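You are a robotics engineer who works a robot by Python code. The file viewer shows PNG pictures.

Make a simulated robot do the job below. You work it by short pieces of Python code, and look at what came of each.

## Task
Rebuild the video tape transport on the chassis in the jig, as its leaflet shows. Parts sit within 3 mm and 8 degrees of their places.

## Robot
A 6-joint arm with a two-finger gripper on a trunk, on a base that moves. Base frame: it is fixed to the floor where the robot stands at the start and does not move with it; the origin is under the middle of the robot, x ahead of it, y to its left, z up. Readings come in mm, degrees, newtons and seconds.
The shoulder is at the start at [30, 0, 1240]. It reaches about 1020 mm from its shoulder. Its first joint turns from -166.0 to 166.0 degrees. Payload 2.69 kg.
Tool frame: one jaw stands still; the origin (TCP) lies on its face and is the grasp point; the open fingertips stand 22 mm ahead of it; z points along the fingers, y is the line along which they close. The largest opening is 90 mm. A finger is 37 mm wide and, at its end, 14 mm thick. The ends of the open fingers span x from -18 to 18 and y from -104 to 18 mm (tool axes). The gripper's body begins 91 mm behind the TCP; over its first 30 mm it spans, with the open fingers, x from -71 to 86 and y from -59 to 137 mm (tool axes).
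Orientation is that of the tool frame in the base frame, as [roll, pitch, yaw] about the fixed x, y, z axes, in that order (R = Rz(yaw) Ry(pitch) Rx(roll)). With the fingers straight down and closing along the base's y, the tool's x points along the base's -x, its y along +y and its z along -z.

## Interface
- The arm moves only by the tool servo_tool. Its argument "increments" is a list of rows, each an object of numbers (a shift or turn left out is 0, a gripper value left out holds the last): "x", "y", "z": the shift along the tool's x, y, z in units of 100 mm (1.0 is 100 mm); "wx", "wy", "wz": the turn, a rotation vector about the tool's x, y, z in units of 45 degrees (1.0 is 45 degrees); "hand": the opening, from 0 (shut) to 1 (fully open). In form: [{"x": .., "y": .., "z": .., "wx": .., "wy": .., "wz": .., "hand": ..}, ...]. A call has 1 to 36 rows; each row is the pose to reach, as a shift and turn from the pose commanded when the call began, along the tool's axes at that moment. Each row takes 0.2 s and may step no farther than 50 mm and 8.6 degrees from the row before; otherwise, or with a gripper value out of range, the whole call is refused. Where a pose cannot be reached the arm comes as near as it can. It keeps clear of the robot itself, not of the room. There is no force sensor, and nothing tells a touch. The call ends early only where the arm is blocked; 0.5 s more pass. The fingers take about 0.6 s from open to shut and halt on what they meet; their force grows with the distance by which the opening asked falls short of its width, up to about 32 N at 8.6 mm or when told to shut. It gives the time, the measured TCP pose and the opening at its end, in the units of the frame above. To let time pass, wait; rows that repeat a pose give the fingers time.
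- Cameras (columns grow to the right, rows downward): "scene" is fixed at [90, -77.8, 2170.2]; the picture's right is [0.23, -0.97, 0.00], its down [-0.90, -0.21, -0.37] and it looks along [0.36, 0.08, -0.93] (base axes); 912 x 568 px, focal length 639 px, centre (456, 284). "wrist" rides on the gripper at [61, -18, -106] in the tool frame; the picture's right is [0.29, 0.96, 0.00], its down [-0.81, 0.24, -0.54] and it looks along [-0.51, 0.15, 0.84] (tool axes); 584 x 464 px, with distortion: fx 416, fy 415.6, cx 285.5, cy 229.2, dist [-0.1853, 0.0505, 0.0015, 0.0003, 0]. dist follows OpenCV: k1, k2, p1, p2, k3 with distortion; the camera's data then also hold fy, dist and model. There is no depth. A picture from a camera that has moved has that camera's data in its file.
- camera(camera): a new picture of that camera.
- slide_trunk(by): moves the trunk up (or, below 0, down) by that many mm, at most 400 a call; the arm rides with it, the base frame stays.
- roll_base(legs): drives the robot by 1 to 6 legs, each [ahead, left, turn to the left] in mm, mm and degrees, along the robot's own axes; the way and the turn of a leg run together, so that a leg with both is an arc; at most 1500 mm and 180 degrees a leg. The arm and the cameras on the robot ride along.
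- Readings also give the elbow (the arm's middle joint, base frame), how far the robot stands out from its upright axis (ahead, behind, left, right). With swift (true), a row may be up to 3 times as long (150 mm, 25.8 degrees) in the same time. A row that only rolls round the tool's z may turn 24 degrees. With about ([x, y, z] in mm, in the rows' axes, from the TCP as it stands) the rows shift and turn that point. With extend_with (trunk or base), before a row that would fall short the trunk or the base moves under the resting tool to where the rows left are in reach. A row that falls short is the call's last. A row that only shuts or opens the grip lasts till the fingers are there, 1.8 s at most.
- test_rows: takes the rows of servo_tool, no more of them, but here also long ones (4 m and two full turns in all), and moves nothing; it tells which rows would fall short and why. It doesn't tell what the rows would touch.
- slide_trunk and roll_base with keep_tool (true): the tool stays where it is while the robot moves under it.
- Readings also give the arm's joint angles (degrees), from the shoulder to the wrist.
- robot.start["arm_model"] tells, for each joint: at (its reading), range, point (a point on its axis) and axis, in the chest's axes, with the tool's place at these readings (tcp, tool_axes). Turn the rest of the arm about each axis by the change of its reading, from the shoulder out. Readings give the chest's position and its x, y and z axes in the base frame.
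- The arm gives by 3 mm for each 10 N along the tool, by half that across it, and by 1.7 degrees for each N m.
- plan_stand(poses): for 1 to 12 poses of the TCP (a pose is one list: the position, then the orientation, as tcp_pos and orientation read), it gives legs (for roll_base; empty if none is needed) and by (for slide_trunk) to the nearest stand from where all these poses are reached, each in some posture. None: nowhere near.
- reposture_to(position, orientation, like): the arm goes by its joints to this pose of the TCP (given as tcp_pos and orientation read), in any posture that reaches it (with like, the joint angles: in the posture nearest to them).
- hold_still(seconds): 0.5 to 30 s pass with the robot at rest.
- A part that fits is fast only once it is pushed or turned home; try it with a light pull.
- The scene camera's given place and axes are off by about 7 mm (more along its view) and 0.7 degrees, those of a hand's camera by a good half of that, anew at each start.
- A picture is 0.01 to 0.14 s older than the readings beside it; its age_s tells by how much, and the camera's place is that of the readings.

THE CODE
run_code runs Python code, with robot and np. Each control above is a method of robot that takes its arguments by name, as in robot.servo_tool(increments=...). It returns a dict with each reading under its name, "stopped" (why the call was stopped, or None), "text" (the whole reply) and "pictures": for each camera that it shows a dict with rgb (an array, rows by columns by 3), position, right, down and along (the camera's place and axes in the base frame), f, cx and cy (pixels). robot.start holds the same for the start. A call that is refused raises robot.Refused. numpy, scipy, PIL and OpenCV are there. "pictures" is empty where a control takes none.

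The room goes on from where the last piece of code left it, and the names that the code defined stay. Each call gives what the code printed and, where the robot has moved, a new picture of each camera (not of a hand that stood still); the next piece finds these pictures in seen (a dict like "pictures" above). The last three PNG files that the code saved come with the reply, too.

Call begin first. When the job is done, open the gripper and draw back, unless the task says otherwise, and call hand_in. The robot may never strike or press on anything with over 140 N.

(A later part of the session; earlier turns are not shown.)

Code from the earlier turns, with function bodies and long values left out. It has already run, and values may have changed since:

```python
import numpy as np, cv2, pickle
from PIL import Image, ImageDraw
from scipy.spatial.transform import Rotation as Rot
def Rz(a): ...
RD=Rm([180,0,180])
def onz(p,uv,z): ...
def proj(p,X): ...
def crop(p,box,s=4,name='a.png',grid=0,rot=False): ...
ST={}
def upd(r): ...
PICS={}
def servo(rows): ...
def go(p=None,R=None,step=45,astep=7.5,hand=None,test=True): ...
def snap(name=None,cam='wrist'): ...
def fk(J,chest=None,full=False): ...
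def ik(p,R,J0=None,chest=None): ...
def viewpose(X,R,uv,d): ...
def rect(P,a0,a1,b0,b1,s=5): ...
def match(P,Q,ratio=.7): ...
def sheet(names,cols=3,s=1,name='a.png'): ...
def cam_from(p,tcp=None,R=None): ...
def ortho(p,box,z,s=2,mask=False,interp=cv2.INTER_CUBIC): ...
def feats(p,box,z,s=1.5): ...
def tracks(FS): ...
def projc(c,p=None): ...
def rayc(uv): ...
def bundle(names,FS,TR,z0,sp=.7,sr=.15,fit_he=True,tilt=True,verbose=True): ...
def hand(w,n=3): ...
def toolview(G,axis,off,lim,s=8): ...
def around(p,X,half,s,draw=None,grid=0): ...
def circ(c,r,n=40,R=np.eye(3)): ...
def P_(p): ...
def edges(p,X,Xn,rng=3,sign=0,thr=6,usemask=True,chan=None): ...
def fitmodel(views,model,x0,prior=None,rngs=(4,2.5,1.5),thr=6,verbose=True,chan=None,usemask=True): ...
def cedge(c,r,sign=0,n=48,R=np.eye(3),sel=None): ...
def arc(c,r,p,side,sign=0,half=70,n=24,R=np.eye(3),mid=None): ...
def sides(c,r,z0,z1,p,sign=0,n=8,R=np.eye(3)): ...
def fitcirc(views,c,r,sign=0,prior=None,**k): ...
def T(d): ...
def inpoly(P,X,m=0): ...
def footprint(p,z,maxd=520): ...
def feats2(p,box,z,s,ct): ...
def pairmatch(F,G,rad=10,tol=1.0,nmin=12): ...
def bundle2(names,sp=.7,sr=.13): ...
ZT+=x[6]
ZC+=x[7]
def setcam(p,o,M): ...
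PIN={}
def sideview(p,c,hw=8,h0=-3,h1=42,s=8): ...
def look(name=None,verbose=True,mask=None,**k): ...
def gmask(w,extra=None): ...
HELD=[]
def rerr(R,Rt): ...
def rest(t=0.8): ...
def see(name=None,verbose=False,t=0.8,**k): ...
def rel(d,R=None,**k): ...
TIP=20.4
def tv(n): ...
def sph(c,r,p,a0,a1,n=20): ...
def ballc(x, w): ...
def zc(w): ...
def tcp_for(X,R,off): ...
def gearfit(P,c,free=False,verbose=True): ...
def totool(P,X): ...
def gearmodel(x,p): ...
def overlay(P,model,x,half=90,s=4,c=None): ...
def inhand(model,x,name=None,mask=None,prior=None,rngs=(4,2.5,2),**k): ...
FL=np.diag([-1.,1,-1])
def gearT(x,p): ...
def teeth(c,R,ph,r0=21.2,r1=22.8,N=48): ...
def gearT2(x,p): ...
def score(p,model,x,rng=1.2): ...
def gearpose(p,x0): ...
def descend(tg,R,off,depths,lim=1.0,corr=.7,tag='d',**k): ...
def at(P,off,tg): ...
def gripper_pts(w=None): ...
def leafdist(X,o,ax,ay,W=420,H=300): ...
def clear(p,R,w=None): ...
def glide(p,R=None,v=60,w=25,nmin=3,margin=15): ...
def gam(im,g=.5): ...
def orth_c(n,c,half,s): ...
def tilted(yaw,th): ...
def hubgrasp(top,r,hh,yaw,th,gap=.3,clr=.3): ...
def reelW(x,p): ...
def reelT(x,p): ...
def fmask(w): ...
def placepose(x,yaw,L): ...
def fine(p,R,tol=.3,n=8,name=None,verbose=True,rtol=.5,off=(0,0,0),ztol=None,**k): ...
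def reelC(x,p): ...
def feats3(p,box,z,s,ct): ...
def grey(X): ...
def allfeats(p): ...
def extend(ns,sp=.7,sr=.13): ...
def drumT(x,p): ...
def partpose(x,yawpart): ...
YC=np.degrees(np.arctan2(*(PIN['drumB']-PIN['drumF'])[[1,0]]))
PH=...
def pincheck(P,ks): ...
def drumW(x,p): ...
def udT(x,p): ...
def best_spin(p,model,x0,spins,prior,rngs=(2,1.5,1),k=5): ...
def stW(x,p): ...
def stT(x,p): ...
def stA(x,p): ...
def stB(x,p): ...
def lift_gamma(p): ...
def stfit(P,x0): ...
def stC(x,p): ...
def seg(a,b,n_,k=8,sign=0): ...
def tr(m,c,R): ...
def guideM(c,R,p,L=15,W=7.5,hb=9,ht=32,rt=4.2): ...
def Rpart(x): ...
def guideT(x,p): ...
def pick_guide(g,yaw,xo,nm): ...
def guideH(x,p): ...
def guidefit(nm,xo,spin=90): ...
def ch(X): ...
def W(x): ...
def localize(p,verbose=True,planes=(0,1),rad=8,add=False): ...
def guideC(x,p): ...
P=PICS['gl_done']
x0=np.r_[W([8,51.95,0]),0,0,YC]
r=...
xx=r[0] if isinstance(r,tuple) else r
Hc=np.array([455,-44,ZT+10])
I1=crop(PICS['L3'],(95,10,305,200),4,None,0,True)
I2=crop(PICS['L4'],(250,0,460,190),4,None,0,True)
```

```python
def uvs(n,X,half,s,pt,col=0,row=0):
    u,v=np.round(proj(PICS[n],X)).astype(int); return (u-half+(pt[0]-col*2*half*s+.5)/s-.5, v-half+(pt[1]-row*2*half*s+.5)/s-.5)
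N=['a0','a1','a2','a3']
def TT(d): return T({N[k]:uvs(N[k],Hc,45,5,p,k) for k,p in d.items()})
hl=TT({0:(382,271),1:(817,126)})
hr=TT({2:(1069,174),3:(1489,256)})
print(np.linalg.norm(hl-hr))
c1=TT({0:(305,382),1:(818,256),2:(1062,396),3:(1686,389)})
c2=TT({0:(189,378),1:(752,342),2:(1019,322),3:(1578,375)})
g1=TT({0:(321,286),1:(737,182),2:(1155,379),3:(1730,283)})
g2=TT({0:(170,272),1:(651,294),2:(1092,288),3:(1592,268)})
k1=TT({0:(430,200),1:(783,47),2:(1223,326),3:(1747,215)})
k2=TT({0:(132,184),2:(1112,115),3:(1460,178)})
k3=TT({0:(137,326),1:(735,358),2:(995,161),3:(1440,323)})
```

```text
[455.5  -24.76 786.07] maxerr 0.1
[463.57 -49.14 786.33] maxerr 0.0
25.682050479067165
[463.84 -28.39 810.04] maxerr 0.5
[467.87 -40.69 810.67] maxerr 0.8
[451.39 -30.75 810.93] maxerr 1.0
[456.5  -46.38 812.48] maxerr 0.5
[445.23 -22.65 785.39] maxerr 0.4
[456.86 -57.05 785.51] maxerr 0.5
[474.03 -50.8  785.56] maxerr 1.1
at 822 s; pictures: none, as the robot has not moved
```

```python
def headM(c,R,p,hp=2.5,ht=26.5,L=18,Wd=9,holes=(-1,1),top=True):
    out=[cedge(c+R@[0,s_*13,hp],1.8,0,16,R) for s_ in holes]
    out+=[tr(seg([s_*Wd,a*8.5,hp],[s_*Wd,a*15.5,hp],[s_,0,0],6),c,R) for s_ in (-1,1) for a in holes]
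    out+=[tr(seg([-6,s_*L,hp],[6,s_*L,hp],[0,s_,0],10),c,R) for s_ in holes]
    return out
def headC(x,p):
    R=Rot.from_rotvec(np.radians([x[3],x[4],0])).as_matrix()@Rz(x[5]); return headM(np.array(x[:3]),R,p)
hc=np.array([459.5,-36.9,ZT])
glide(ST['p']+[0,0,25],v=60)
hand(32,3)
R=Rz(-71.7)@RD
glide(np.array([470,-35,950]),R,v=110)
glide(np.array([490,-35,865]),R,v=80)
P=see('hd0',True)
R2=Rz(-30)@RD
glide(viewpose(hc+[0,0,12],R2,(170,230),165),R2,v=70)
print(ST['p'])
P=see('hd1',True)
sheet([around(n,hc+[0,0,12],70,5) for n in ['hd0','hd1']],2,1,'h.png')
```

```text
loc [489.55 -34.23 864.91] dev [-1.05 -1.13 -0.89 -0.16  0.01 -0.2 ] sd [0.04 0.04 0.08] [238, 0] [327, 0] e 0.31
[451.9   7.7 814.2]
loc [452.07   7.7  814.64] dev [-0.13  0.    0.24 -0.02 -0.03  0.09] sd [0.11 0.1  0.24] [31, 0] [42, 4] e 0.26
at 833 s; pictures: scene, wrist, h.png
```

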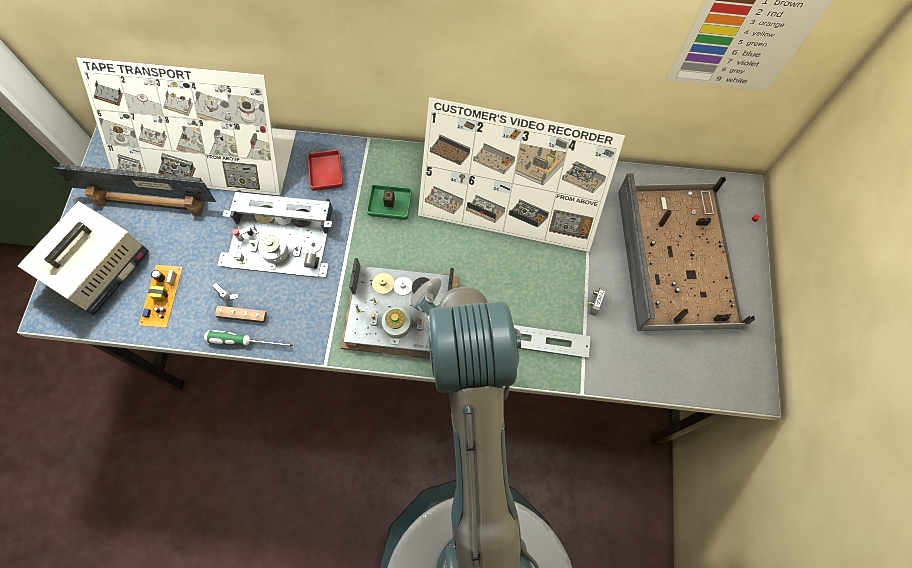

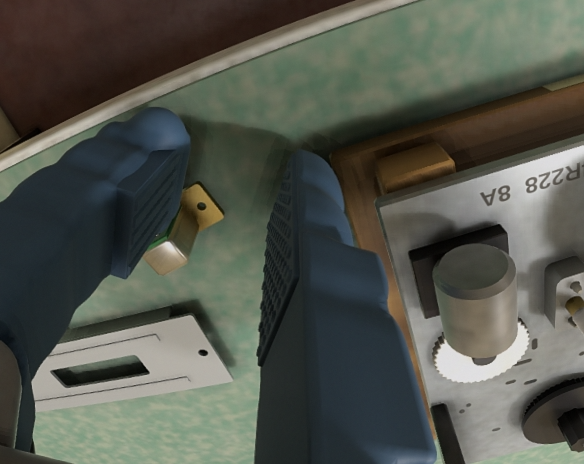

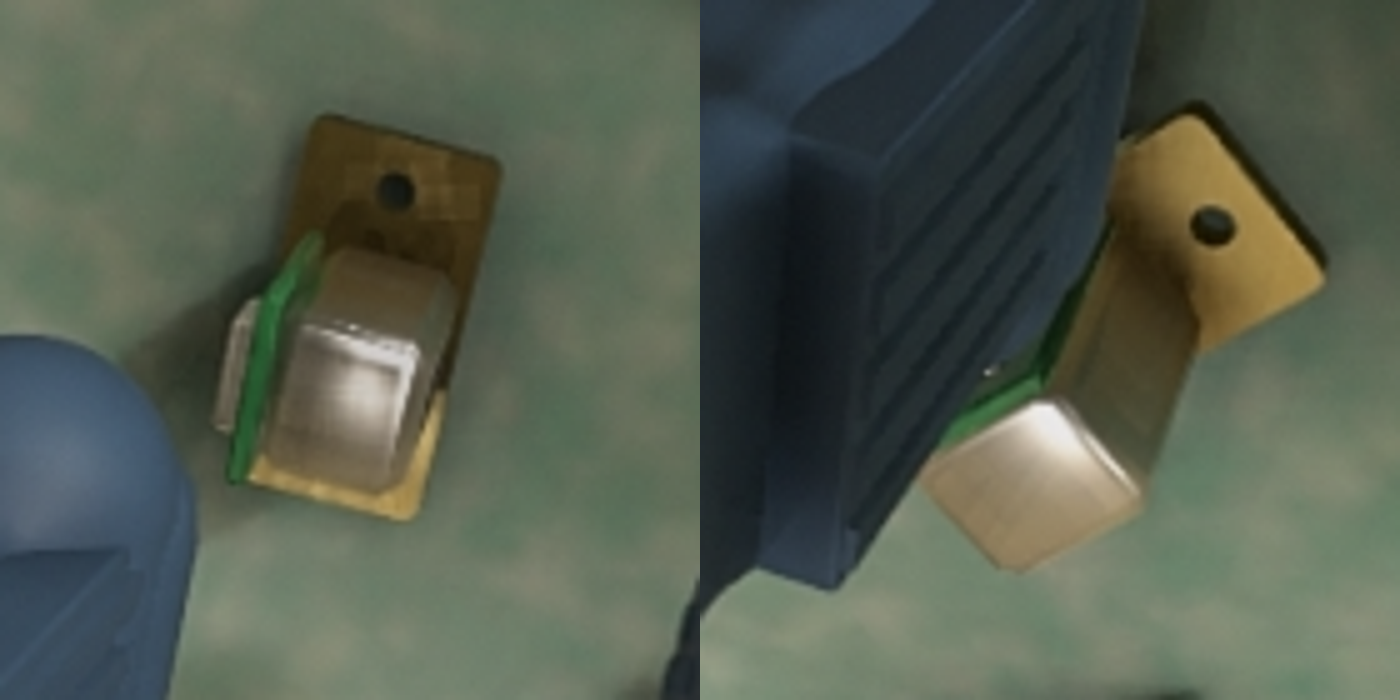

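```python
x0=np.r_[hc,0,0,18.3]
def headC1(x,p):
    R=Rz(x[3]); return headM(np.array([x[0],x[1],ZT]),R,p,holes=(1,))
for n in ['hd0','hd1']:
    P=dict(PICS[n]); P.pop('mask',None)
    xx=fitmodel([P],headC1,[459.5,-36.9,0,18.3],prior=[3,3,.01,10],rngs=(5,3,1.5),usemask=False)
    PICS[n]['fit']=xx
sheet([overlay(PICS[n],headC1,PICS[n]['fit'],70,5,c=hc+[0,0,12]) for n in ['hd0','hd1']],2,1,'h.png')
```

```text
fit [459.33 -36.68   0.    18.26] sd [0.23 0.12 0.01 1.09] n 37 med 0.26
fit [460.6  -36.73   0.    18.29] sd [0.18 0.08 0.01 0.85] n 36 med 0.08
at 833 s; pictures: h.png
```

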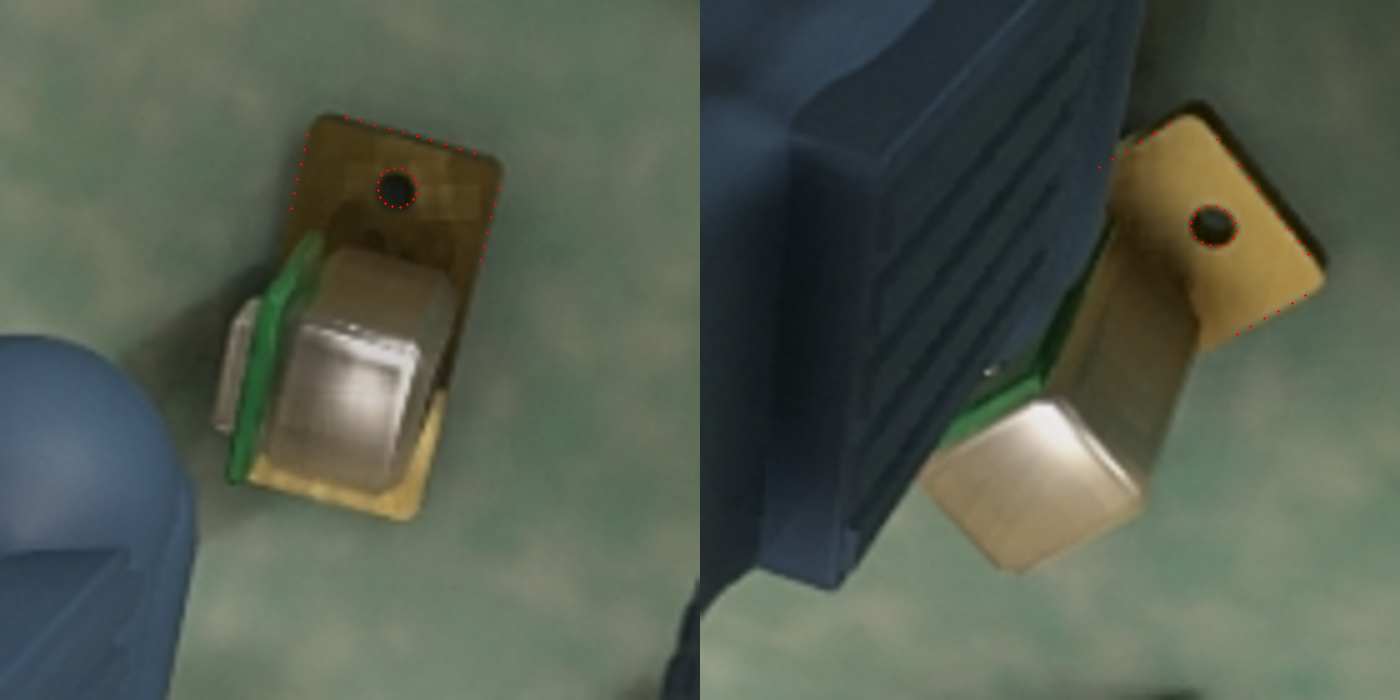

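```python
glide(ST['p']+[-3,1,8],v=15)
glide(ST['p']+[0,0,55],v=40)
R=Rz(-71.7)@RD
glide(np.array([490,-35,865]),R,v=60)
P=see('hd2',True)
xx=fitmodel([P],headC1,[459.5,-36.9,0,18.3],prior=[3,3,.01,10],rngs=(5,3,1.5),usemask=False)
R2=Rz(-10)@RD
p=viewpose(hc+[0,0,12],R2,(230,300),205); print(p)
sheet([overlay(P,headC1,xx,70,5,c=hc+[0,0,12])],1,1,'h.png')
```

```text
loc [489.15 -35.01 865.78] dev [-0.65 -1.21 -0.32  0.01  0.   -0.1 ] sd [0.04 0.04 0.08] [282, 0] [325, 0] e 0.26
fit [460.   -36.47   0.    16.92] sd [0.3  0.15 0.01 1.4 ] n 36 med 0.34
[388.39 -21.33 832.43]
at 839 s; pictures: scene, wrist, h.png
```

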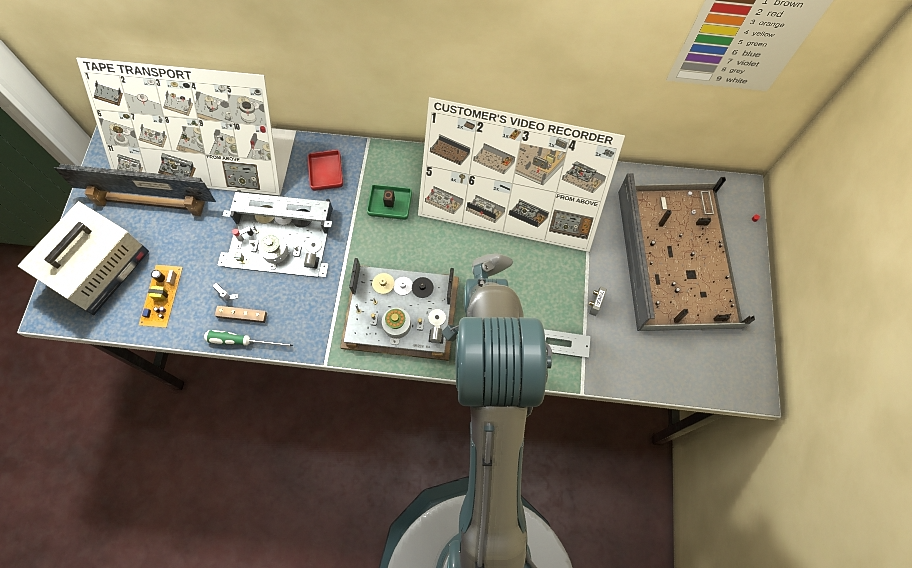

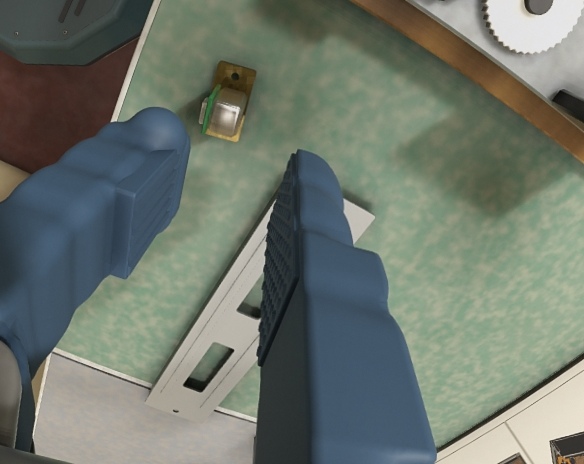

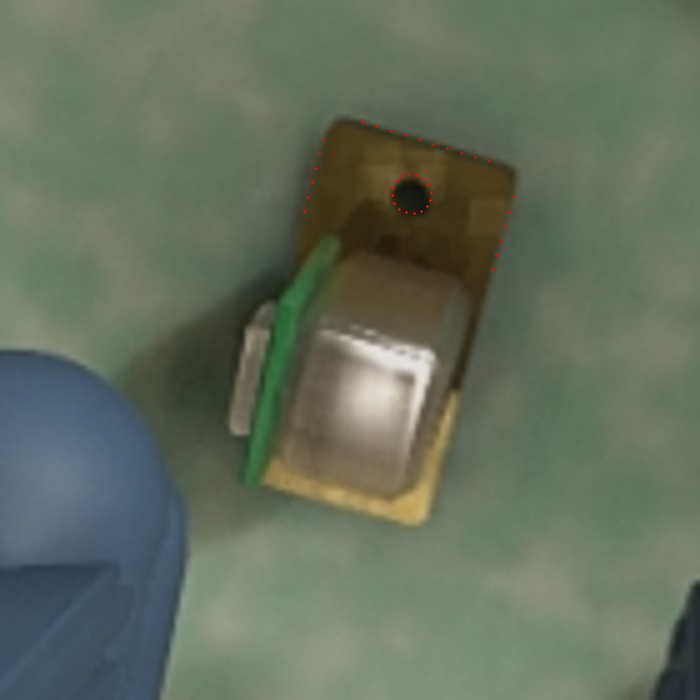

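```python
R2=Rz(-10)@RD
glide(np.array([400,-25,868]),R2,v=80)
glide(np.array([385,-15,850]),R2,v=40)
hand(70,4)
P=see('hd3',True)
sheet([around(n,hc+[0,0,12],55,7) for n in ['hd2','hd3']],2,1,'h.png')
```

```text
loc [384.72 -15.45 850.01] dev [-0.78  0.85 -0.99 -0.04  0.13  0.03] sd [0.11 0.13 0.19] [121, 0] [135, 1] e 0.17
at 845 s; pictures: scene, wrist, h.png
```

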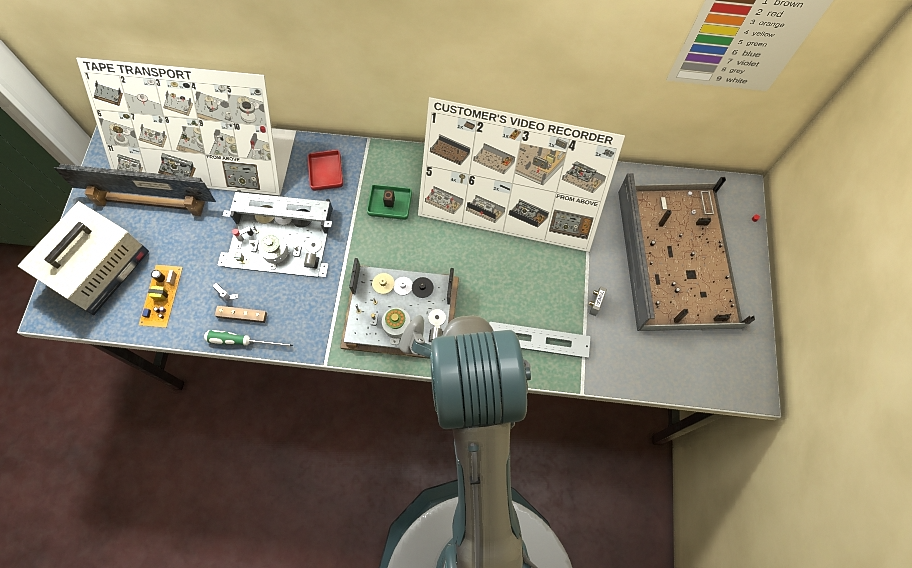

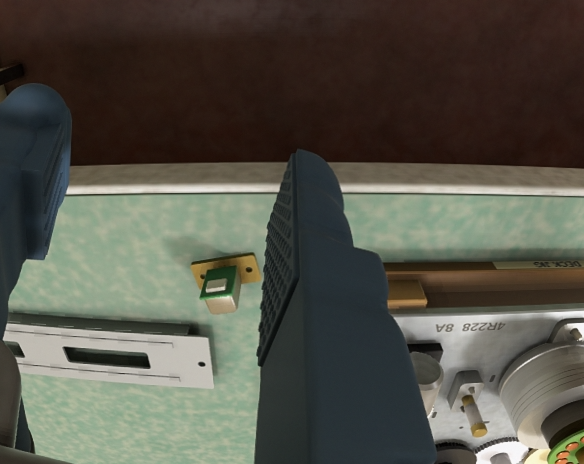

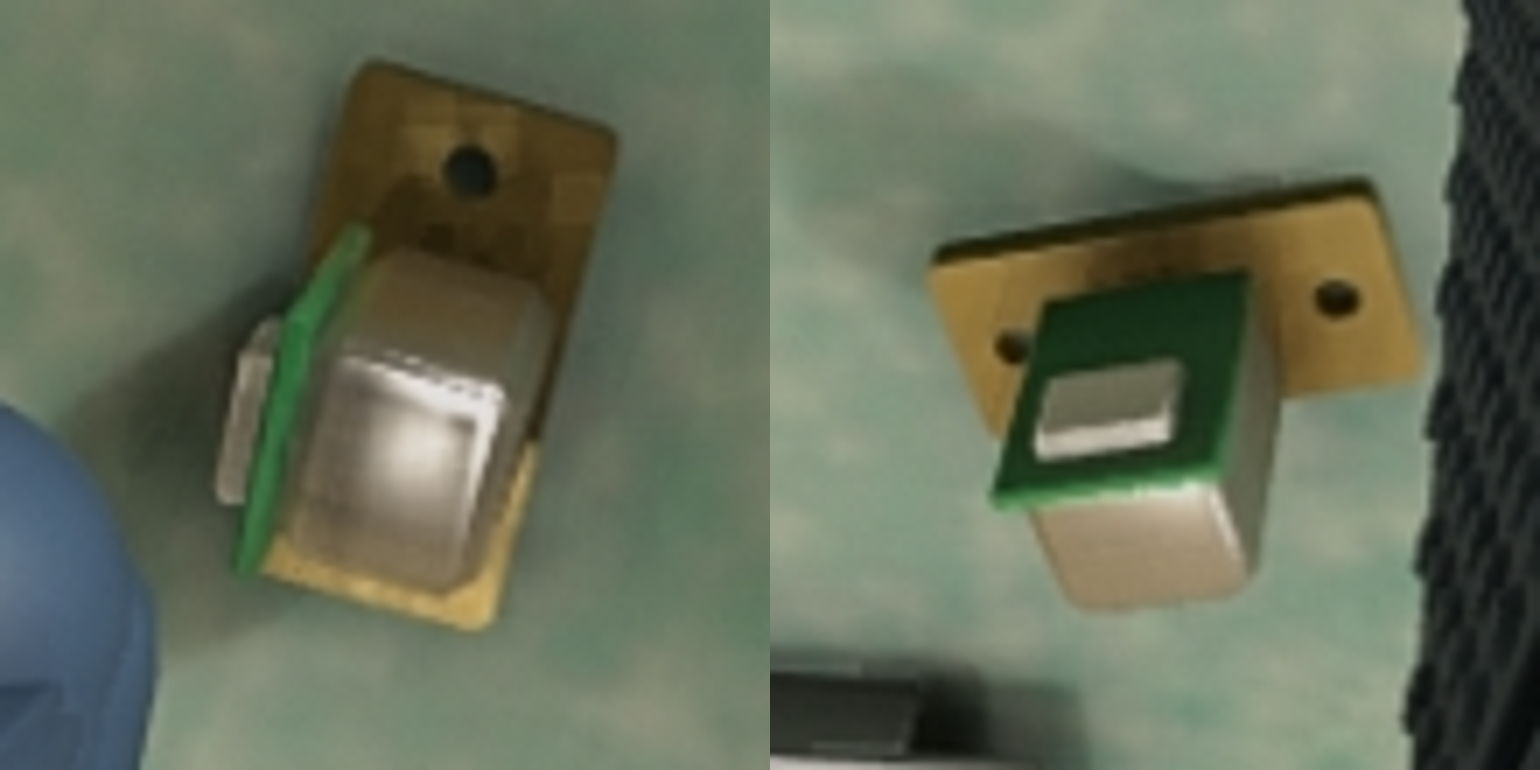

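```python
def headC2(x,p):
    R=Rz(x[3]); return headM(np.array([x[0],x[1],ZT]),R,p,hp=x[2],holes=(1,))+([tr(seg([-9,-15,x[2]],[-9,8,x[2]],[-1,0,0],20),np.array([x[0],x[1],ZT]),R),tr(seg([-6,-18,x[2]],[3,-18,x[2]],[0,-1,0],8),np.array([x[0],x[1],ZT]),R)] if p is PICS['hd3'] else [])
xh=fitmodel([PICS['hd1'],PICS['hd2'],PICS['hd3']],headC2,[460.3,-36.7,2.5,18.3],prior=[3,3,1,10],rngs=(3,2,1.5),usemask=False)
N=['hd2','hd3']; C0=hc+[0,0,12]
def TH(d):
    X=T({N[k]:uvs(N[k],C0,55,7,p,k) for k,p in d.items()}); print('   part',Rz(-xh[3])@(X-[xh[0],xh[1],ZT]))
print('conn top left/right'); TH({0:(243,350),1:(1166,425)}); TH({0:(217,497),1:(1036,443)})
print('conn bottom'); TH({0:(265,318),1:(1181,361)})
print('pcb top'); TH({0:(286,315),1:(1221,466)}); TH({0:(234,572),1:(994,492)})
print('pcb bottom'); TH({0:(350,226),1:(1252,269)})
print('block back'); TH({0:(503,388),1:(1246,580)}); TH({0:(458,594),1:(1068,603)})
def onplane(n,pt,col,xp):
    p=PICS[n]; uv=uvs(n,C0,55,7,pt,col); A=onz(p,uv,ZT); B=onz(p,uv,ZT+30); Rm=Rz(-xh[3]); a=Rm@(A-[xh[0],xh[1],ZT]); b=Rm@(B-[xh[0],xh[1],ZT]); t=(xp-a[0])/(b[0]-a[0]); return a+t*(b-a)
sheet([overlay(PICS[n],headC2,xh,55,7,c=C0) for n in N],2,1,'h.png')
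```

```text
fit [460.36 -36.58   2.91  18.2 ] sd [0.09 0.04 0.11 0.29] n 139 med 0.12
conn top left/right
[450.4  -34.73 810.18] maxerr 0.4
   part [-8.89  4.87 26.56]
[453.68 -43.77 809.69] maxerr 0.3
   part [-8.6  -4.74 26.08]
conn bottom
[450.38 -34.6  803.17] maxerr 0.5
   part [-8.86  5.   19.56]
pcb top
[451.46 -30.63 812.65] maxerr 0.5
   part [-6.6   8.44 29.04]
[456.88 -46.44 811.71] maxerr 0.4
   part [-6.39 -8.28 28.09]
pcb bottom
[451.71 -30.72 789.91] maxerr 0.2
   part [-6.39  8.28  6.3 ]
block back
[464.45 -28.31 809.86] maxerr 0.1
   part [ 6.47  6.58 26.25]
[469.21 -41.18 809.15] maxerr 0.3
   part [ 6.97 -7.13 25.54]
at 845 s; pictures: h.png
```

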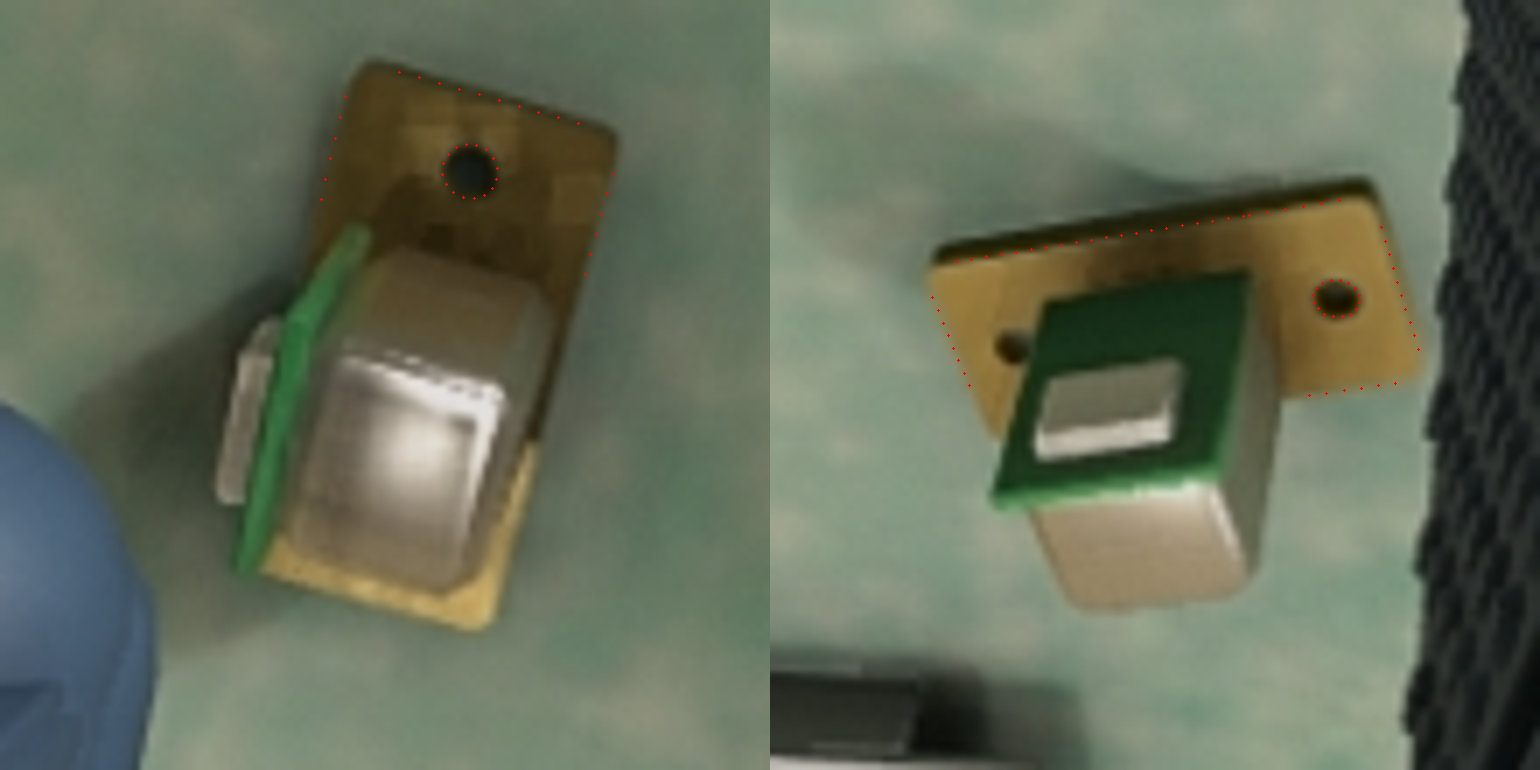

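```python
for pt,z in [((556,320),3),((545,380),10),((525,450),20),((490,550),24),((556,320),8)]:
    X=onz(PICS['hd2'],uvs('hd2',C0,55,7,pt,0),ZT+z); print(pt,Rz(-xh[3])@(X-[xh[0],xh[1],ZT]))
hand(30,4)
hc=np.array([xh[0],xh[1],ZT]); Rh=Rz(xh[3])
Rg=Rz(xh[3]-90)@RD
# tool point (x=-3,y=0.3,z=TIP) -> part (8.8,0,5.3)
pg=hc+Rh@[8.9,0,5.3]-Rg@np.array([-3,0.3,TIP]); print(pg)
glide(np.array([400,-25,872]),v=60)
glide(pg+[0,0,55],Rg,v=80)
glide(pg+[0,0,28],Rg,v=40)
P=fine(pg+[0,0,28],Rg,tol=.4,name='hd4')
xx=fitmodel([P],headC1,[xh[0],xh[1],0,xh[3]],prior=[3,3,.01,.5],rngs=(3,2,1.5),usemask=False)
sheet([around(P,hc+[0,0,12],80,5)],1,1,'h.png')
```

```text
(556, 320) [7.98 4.96 3.  ]
(545, 380) [ 8.44  2.89 10.  ]
(525, 450) [ 8.56  1.25 20.  ]
(490, 550) [ 8.15 -4.24 24.  ]
(556, 320) [8.07 6.37 8.  ]
[467.6  -31.05 809.31]
fine err [-0.03  0.36  0.1 ] [-0.15  0.08  0.05] n [247, 0] sd [0.05 0.05 0.08] it 6 
fit [460.18 -36.13   0.    18.22] sd [0.11 0.11 0.01 0.46] n 37 med 0.29
at 861 s; pictures: scene, wrist, h.png
```

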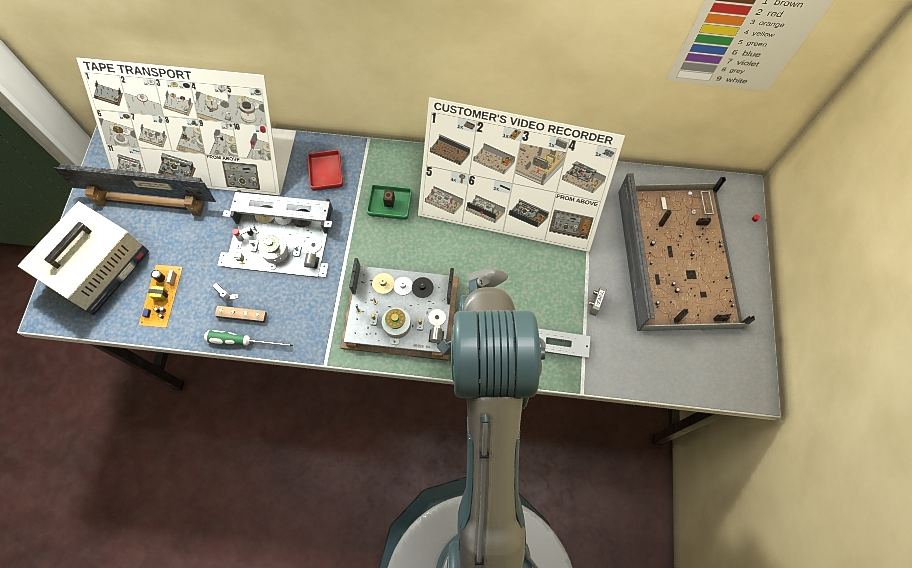

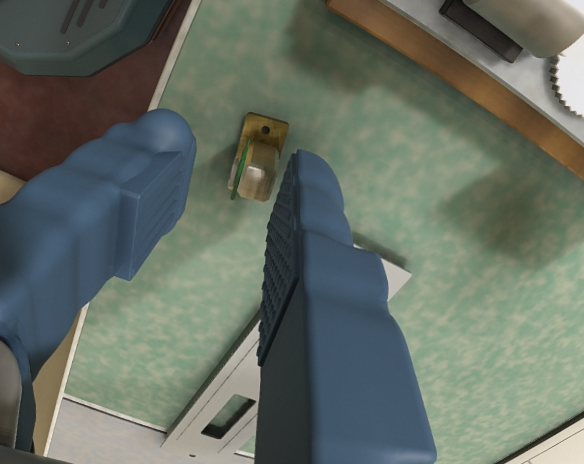

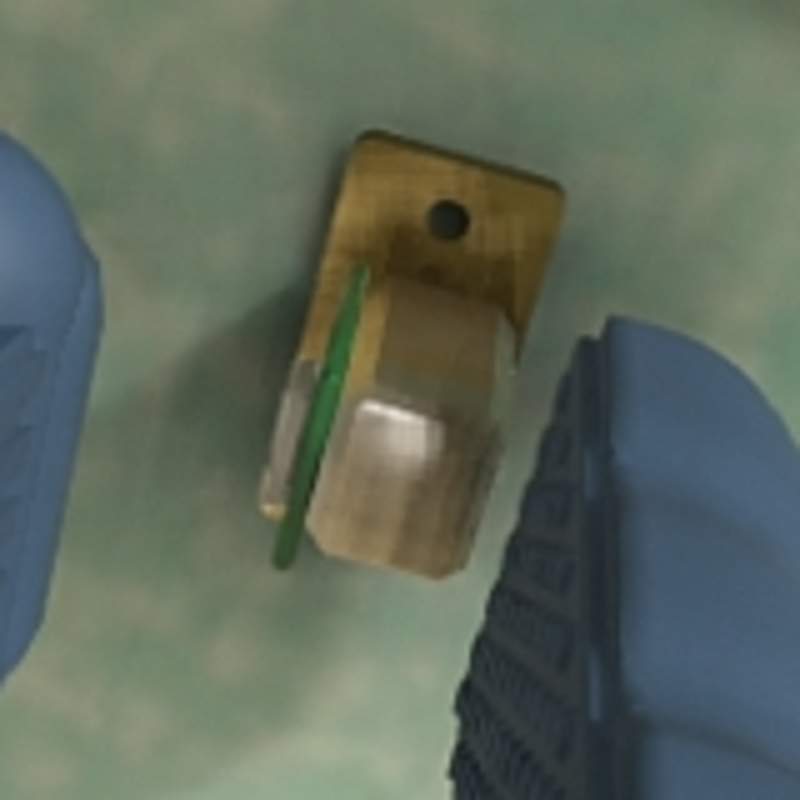

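```python
glide(pg+[0,0,10]+Rh@[.5,0,0],Rg,v=25)
P=see('hd5'); print('dev',P['tv']-pg)
glide(pg,Rg,v=15)
P=see('hd5'); print('dev',P['tv']-pg)
def close_to(w0,w1,step=1.5):
    ws=np.arange(w0,w1-1e-6,-step); 
    return servo([{'hand':float(w/90)} for w in ws]+[{'hand':float(w1/90)}]*3)
hand(21,4); print(ST['w'])
hand(17.5,4); print(ST['w'])
P=see('hd6'); print('dev',P['tv']-pg)
hand(13.5,5); print(ST['w'])
P=see('hd7'); print('dev',P['tv']-pg)
sheet([around(n,hc+[0,0,12],70,4) for n in ['hd5','hd6','hd7']],3,1,'h.png')
```

```text
dev [-0.06 -0.11 11.33]
dev [ 0.6   0.13 -1.02]
20.5
17.5
dev [ 0.39  0.67 -1.36]
16.3
dev [ 0.29  0.33 -0.8 ]
at 871 s; pictures: scene, wrist, h.png
```

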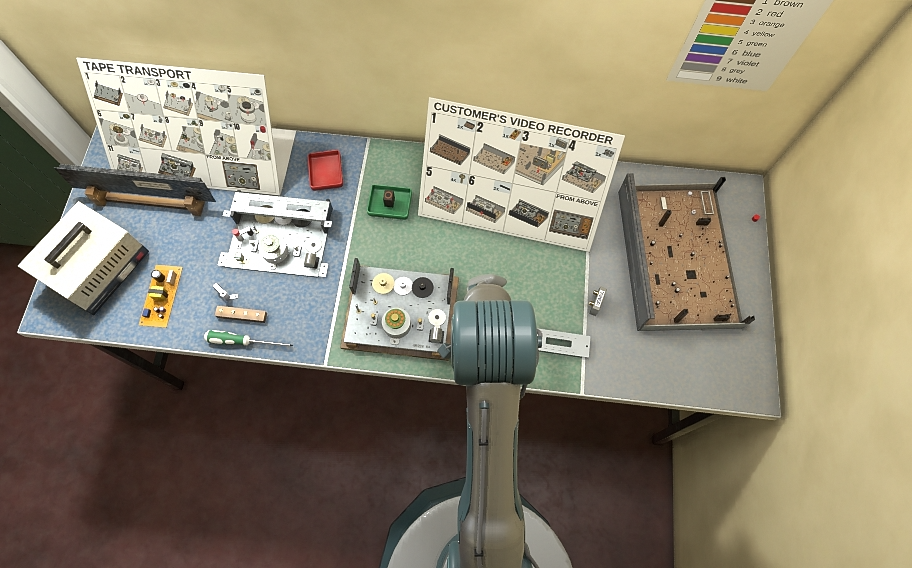

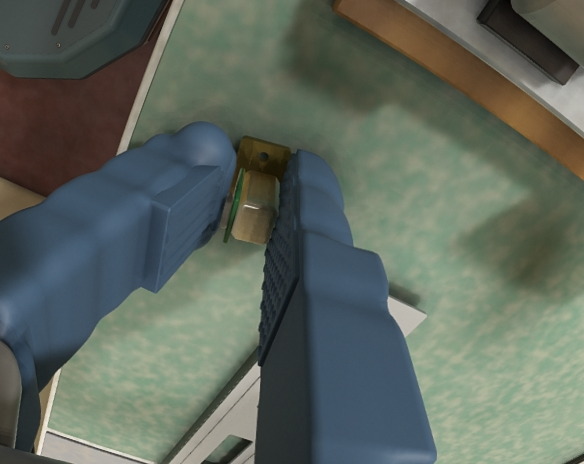

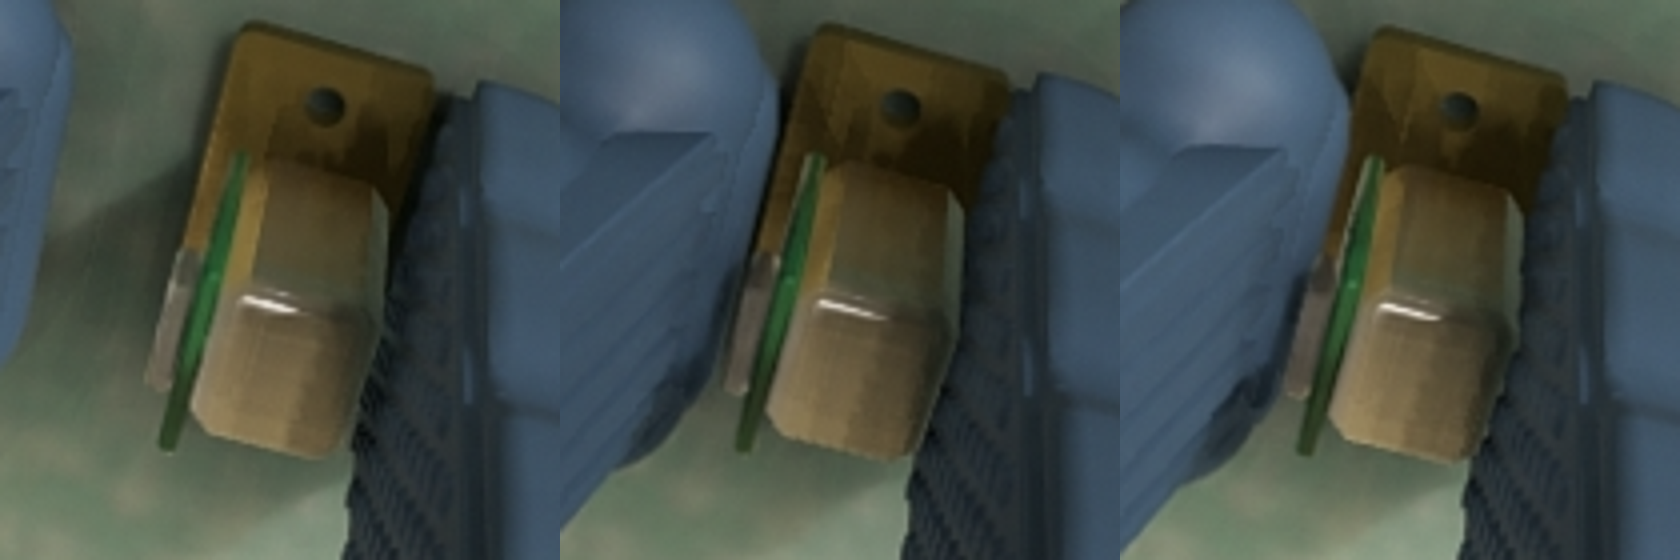

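```python
P=PICS['hd7']
pos=P['Rv'].T@(hc-P['tv']); Rrel=P['Rv'].T@Rh; M=FL.T@Rrel; spin=np.degrees(np.arctan2(M[1,0],M[0,0])); print(pos,spin,FL)
def headH(x,p):
    R=Rpart(x); c=np.array(x[:3])
    out=[cedge(c+R@[0,13,3],1.8,0,20,R), tr(seg([-7,18,0],[6,18,0],[0,1,0],20),c,R), tr(seg([-9,11,3],[-9,16,3],[-1,0,0],8),c,R)]
    out+=[tr(seg([-2,-7,26],[5,-7,26],[0,-1,0],10),c,R), tr(seg([-6.5,-8,28.5],[-6.5,-5,28.5],[-1,0,0],5),c,R)]
    return out
x0=np.r_[pos,0,0,spin]
glide(ST['p']+[0,0,12],v=15)
glide(ST['p']+[0,0,60],v=50)
rest()
p=tv(snap('hd8'))
p7=tv('hd7')
sheet([overlay(q,headH,x0,70,6,c=pos+[0,0,-14]) for q in (p7,p)],2,1,'h.png'); print(ST['w'])
```

```text
[-3.11 -8.99 24.91] 89.99151773735213 [[-1.  0.  0.]
 [ 0.  1.  0.]
 [ 0.  0. -1.]]
16.3
at 874 s; pictures: scene, wrist, h.png
```

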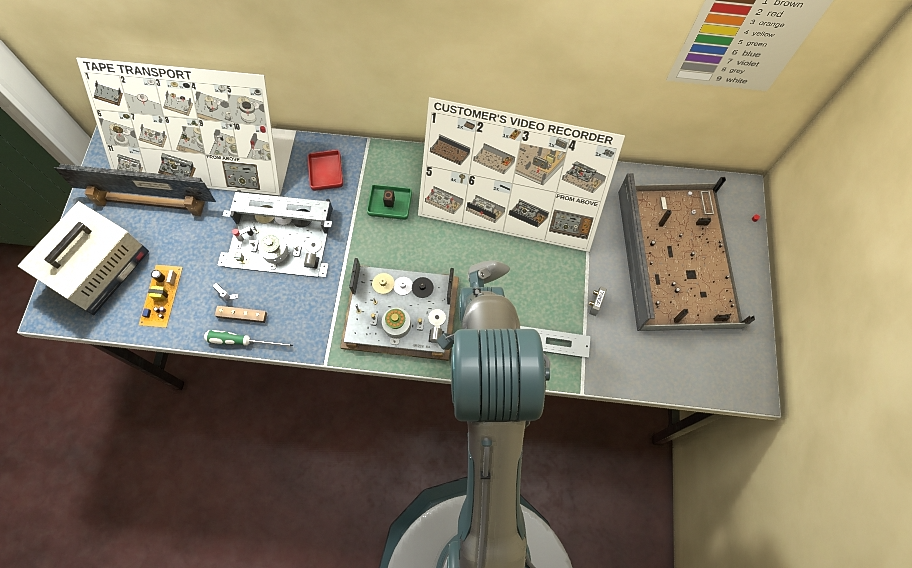

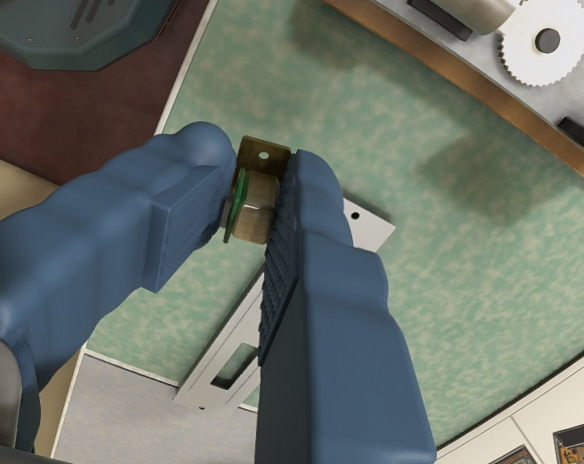

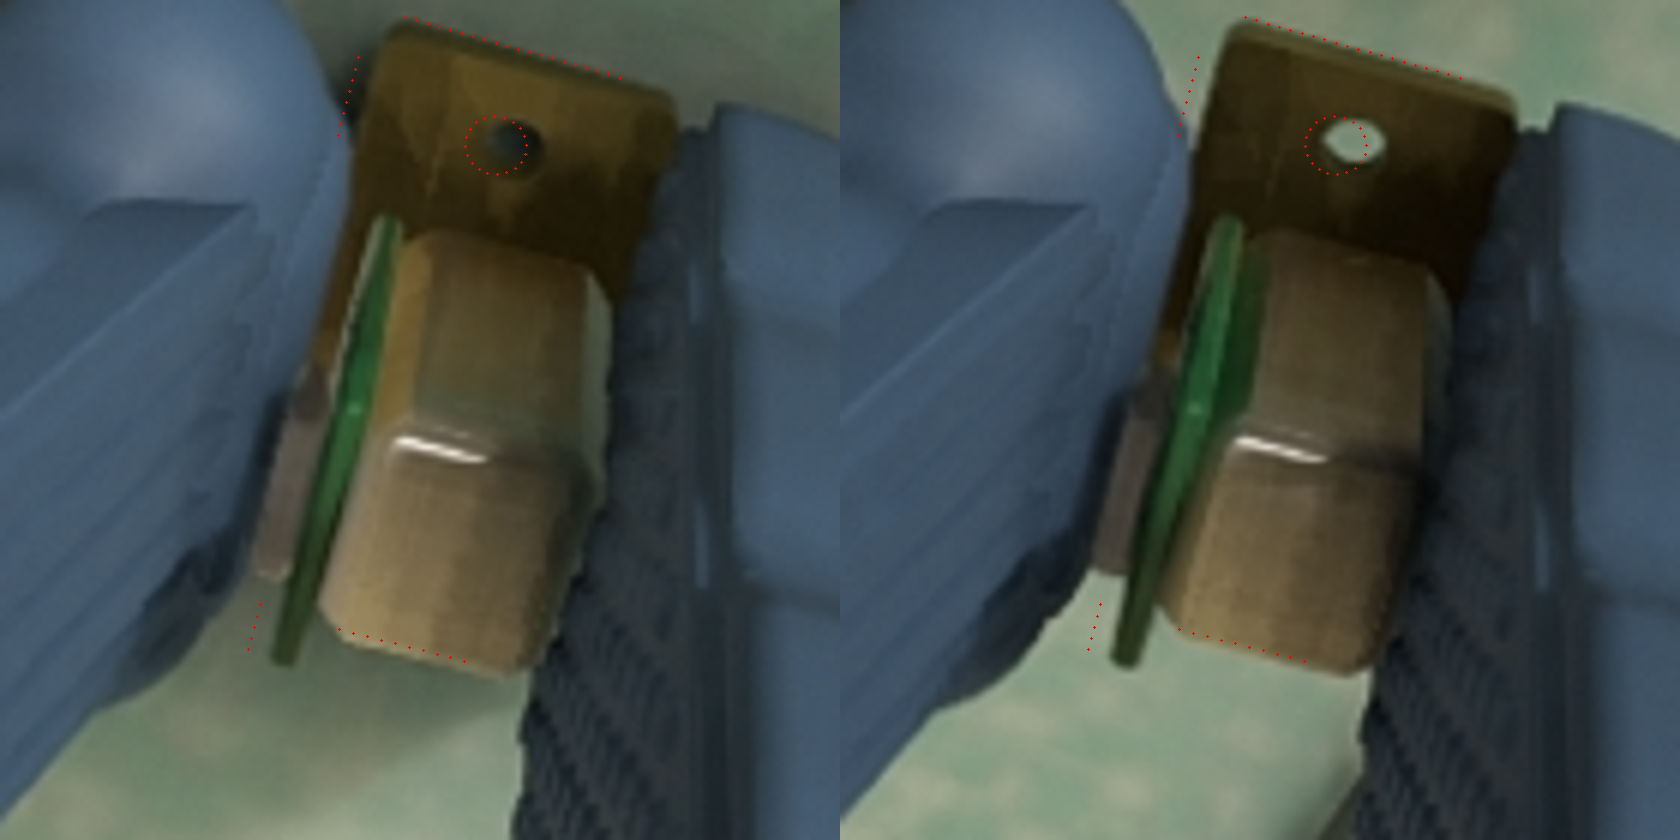

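```python
def headH(x,p):
    R=Rpart(x); c=np.array(x[:3])
    out=[arc(c+R@[0,13,3],1.8,p,1,0,65,12,R),arc(c+R@[0,13,0],1.8,p,-1,0,65,12,R), tr(seg([-7,18,0],[6,18,0],[0,1,0],24),c,R), tr(seg([-9,12,3],[-9,16,3],[-1,0,0],10),c,R)]
    out+=[tr(seg([-2.5,-7,x[7]],[5,-7,x[7]],[0,-1,0],12),c,R), tr(seg([x[6],-7.5,28.5],[x[6],-5,28.5],[-1,0,0],6),c,R)]
    return out
x0=np.r_[pos+[0,1.1,0],0,0,90,-6.5,26]
xH=fitmodel([p],headH,x0,prior=[1,1,.3,.5,.3,1,.2,1],rngs=(3,2,1.5),usemask=False)
sheet([overlay(p,headH,xH,70,7,c=pos+[0,0,-14])],1,1,'h.png')
print(PIN['headR'],PIN['headL'],PH)
```

```text
fit [-3.17 -7.87 24.87 -0.01 -0.06 90.11 -6.49 26.5 ] sd [0.12 0.12 0.29 0.4  0.29 0.45 0.15 0.2 ] n 76 med 0.1
[453.41 215.18   1.41] [450.25 241.1    1.41] {'reelL': 26, 'idler': 21, 'reelR': 26, 'capstan': 30, 'drumB': 10, 'drumF': 10, 'gLB': 13, 'gLF': 13, 'gRB': 13, 'gRF': 13, 'headR': 9, 'headL': 9, 'post': 39, 'tab': 10}
at 874 s; pictures: h.png
```

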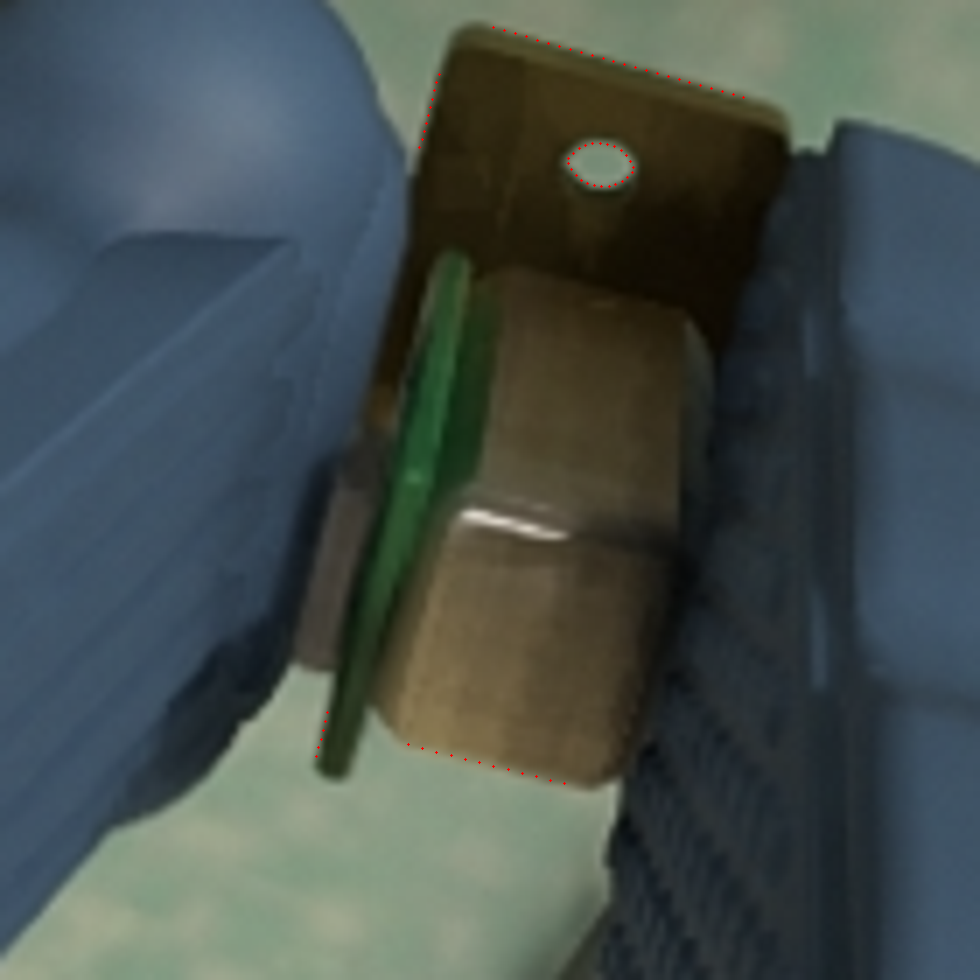

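```python
def boxpts(lo,hi): return np.array([[a,b,c] for a in (lo[0],hi[0]) for b in (lo[1],hi[1]) for c in (lo[2],hi[2])],float)
off=np.array(xH[:3])
HELD[:]=[off+boxpts((-10,-19,0),(10,19,29))@Rpart(xH).T]
tg=np.r_[(np.array(PIN['headR'][:2])+PIN['headL'][:2])/2,ZC]
Rp,_=partpose(xH,6.98)
glide(np.r_[ST['p'][:2],945],v=80)
glide(np.r_[tcp_for(tg,Rp,off)[:2],945],Rp,v=110)
glide(tcp_for(tg+[0,0,45],Rp,off),Rp,v=60)
P=see('hd9',True)
print(at(P,off,tg))
print(pincheck(P,['headL','post','tab']))
sheet([around(P,tg+[0,0,20],110,4)],1,1,'h.png')
```

```text
loc [459.21 231.89 887.4 ] dev [-0.49 -0.41 -1.3  -0.04  0.15 -0.19] sd [0.09 0.08 0.14] [212, 0] [229, 4] e 0.16
[-0.04 -0.29 44.84]
fit [ 0.12 -0.13] sd [0.13 0.12] n 40 med 0.14
[ 0.12 -0.13]
at 882 s; pictures: scene, wrist, h.png
```

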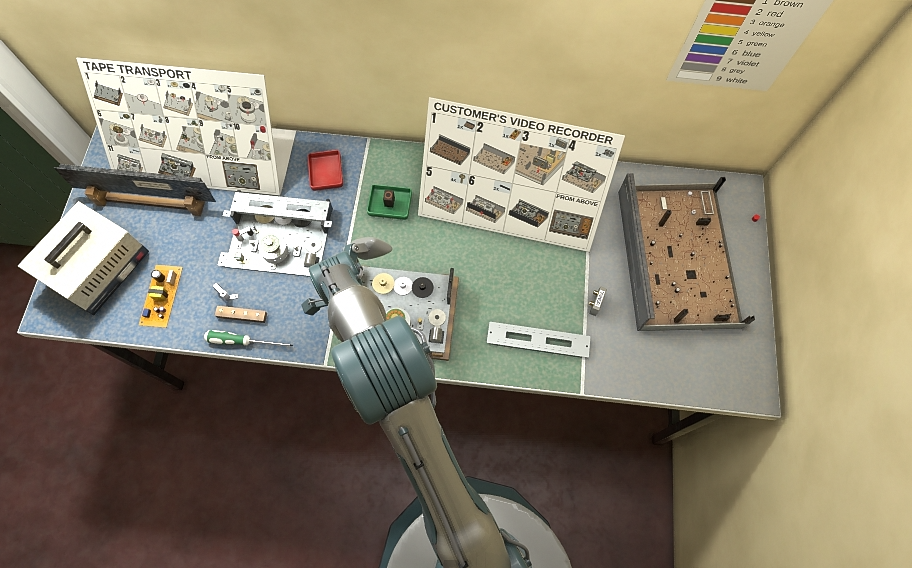

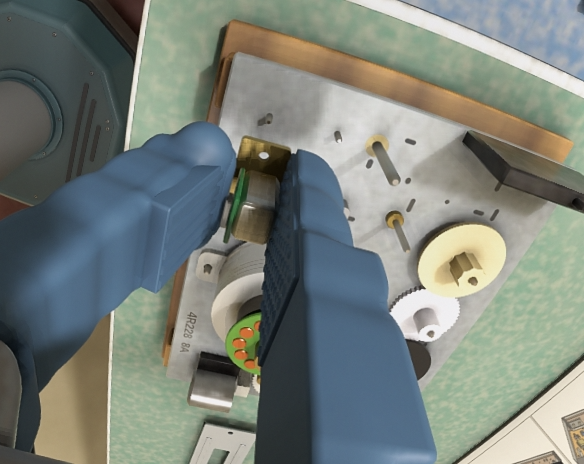

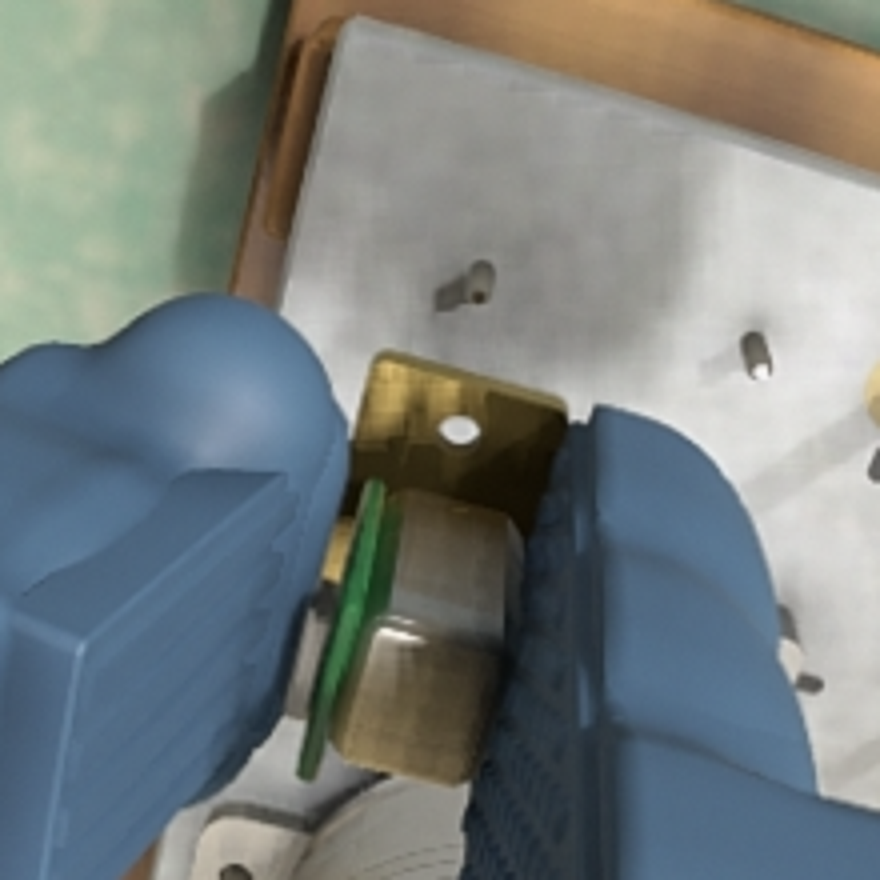

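```python
glide(tcp_for(tg+[0,0,18],Rp,off),Rp,v=30)
P=fine(tg+[0,0,11.5],Rp,tol=.25,off=off,ztol=.7,rtol=.3,name='hd10')
print(at(P,off,tg))
xq=fitmodel([tv('hd10')],headH,xH,prior=[1,1,.3,.5,.3,1,.05,.05],rngs=(2,1.5),usemask=False)
sheet([around(P,tg+[0,0,20],70,6)],1,1,'h.png')
```

```text
fine err [ 0.64  0.54 -0.21] [ 0.   -0.07 -0.07] n [124, 5] sd [0.1  0.08 0.15] it 8 
[ 0.64  0.54 11.29]
fit [-3.18 -7.86 24.89 -0.09 -0.04 90.14 -6.5  26.5 ] sd [0.1  0.13 0.24 0.36 0.25 0.47 0.05 0.05] n 68 med 0.1
at 895 s; pictures: scene, wrist, h.png
```

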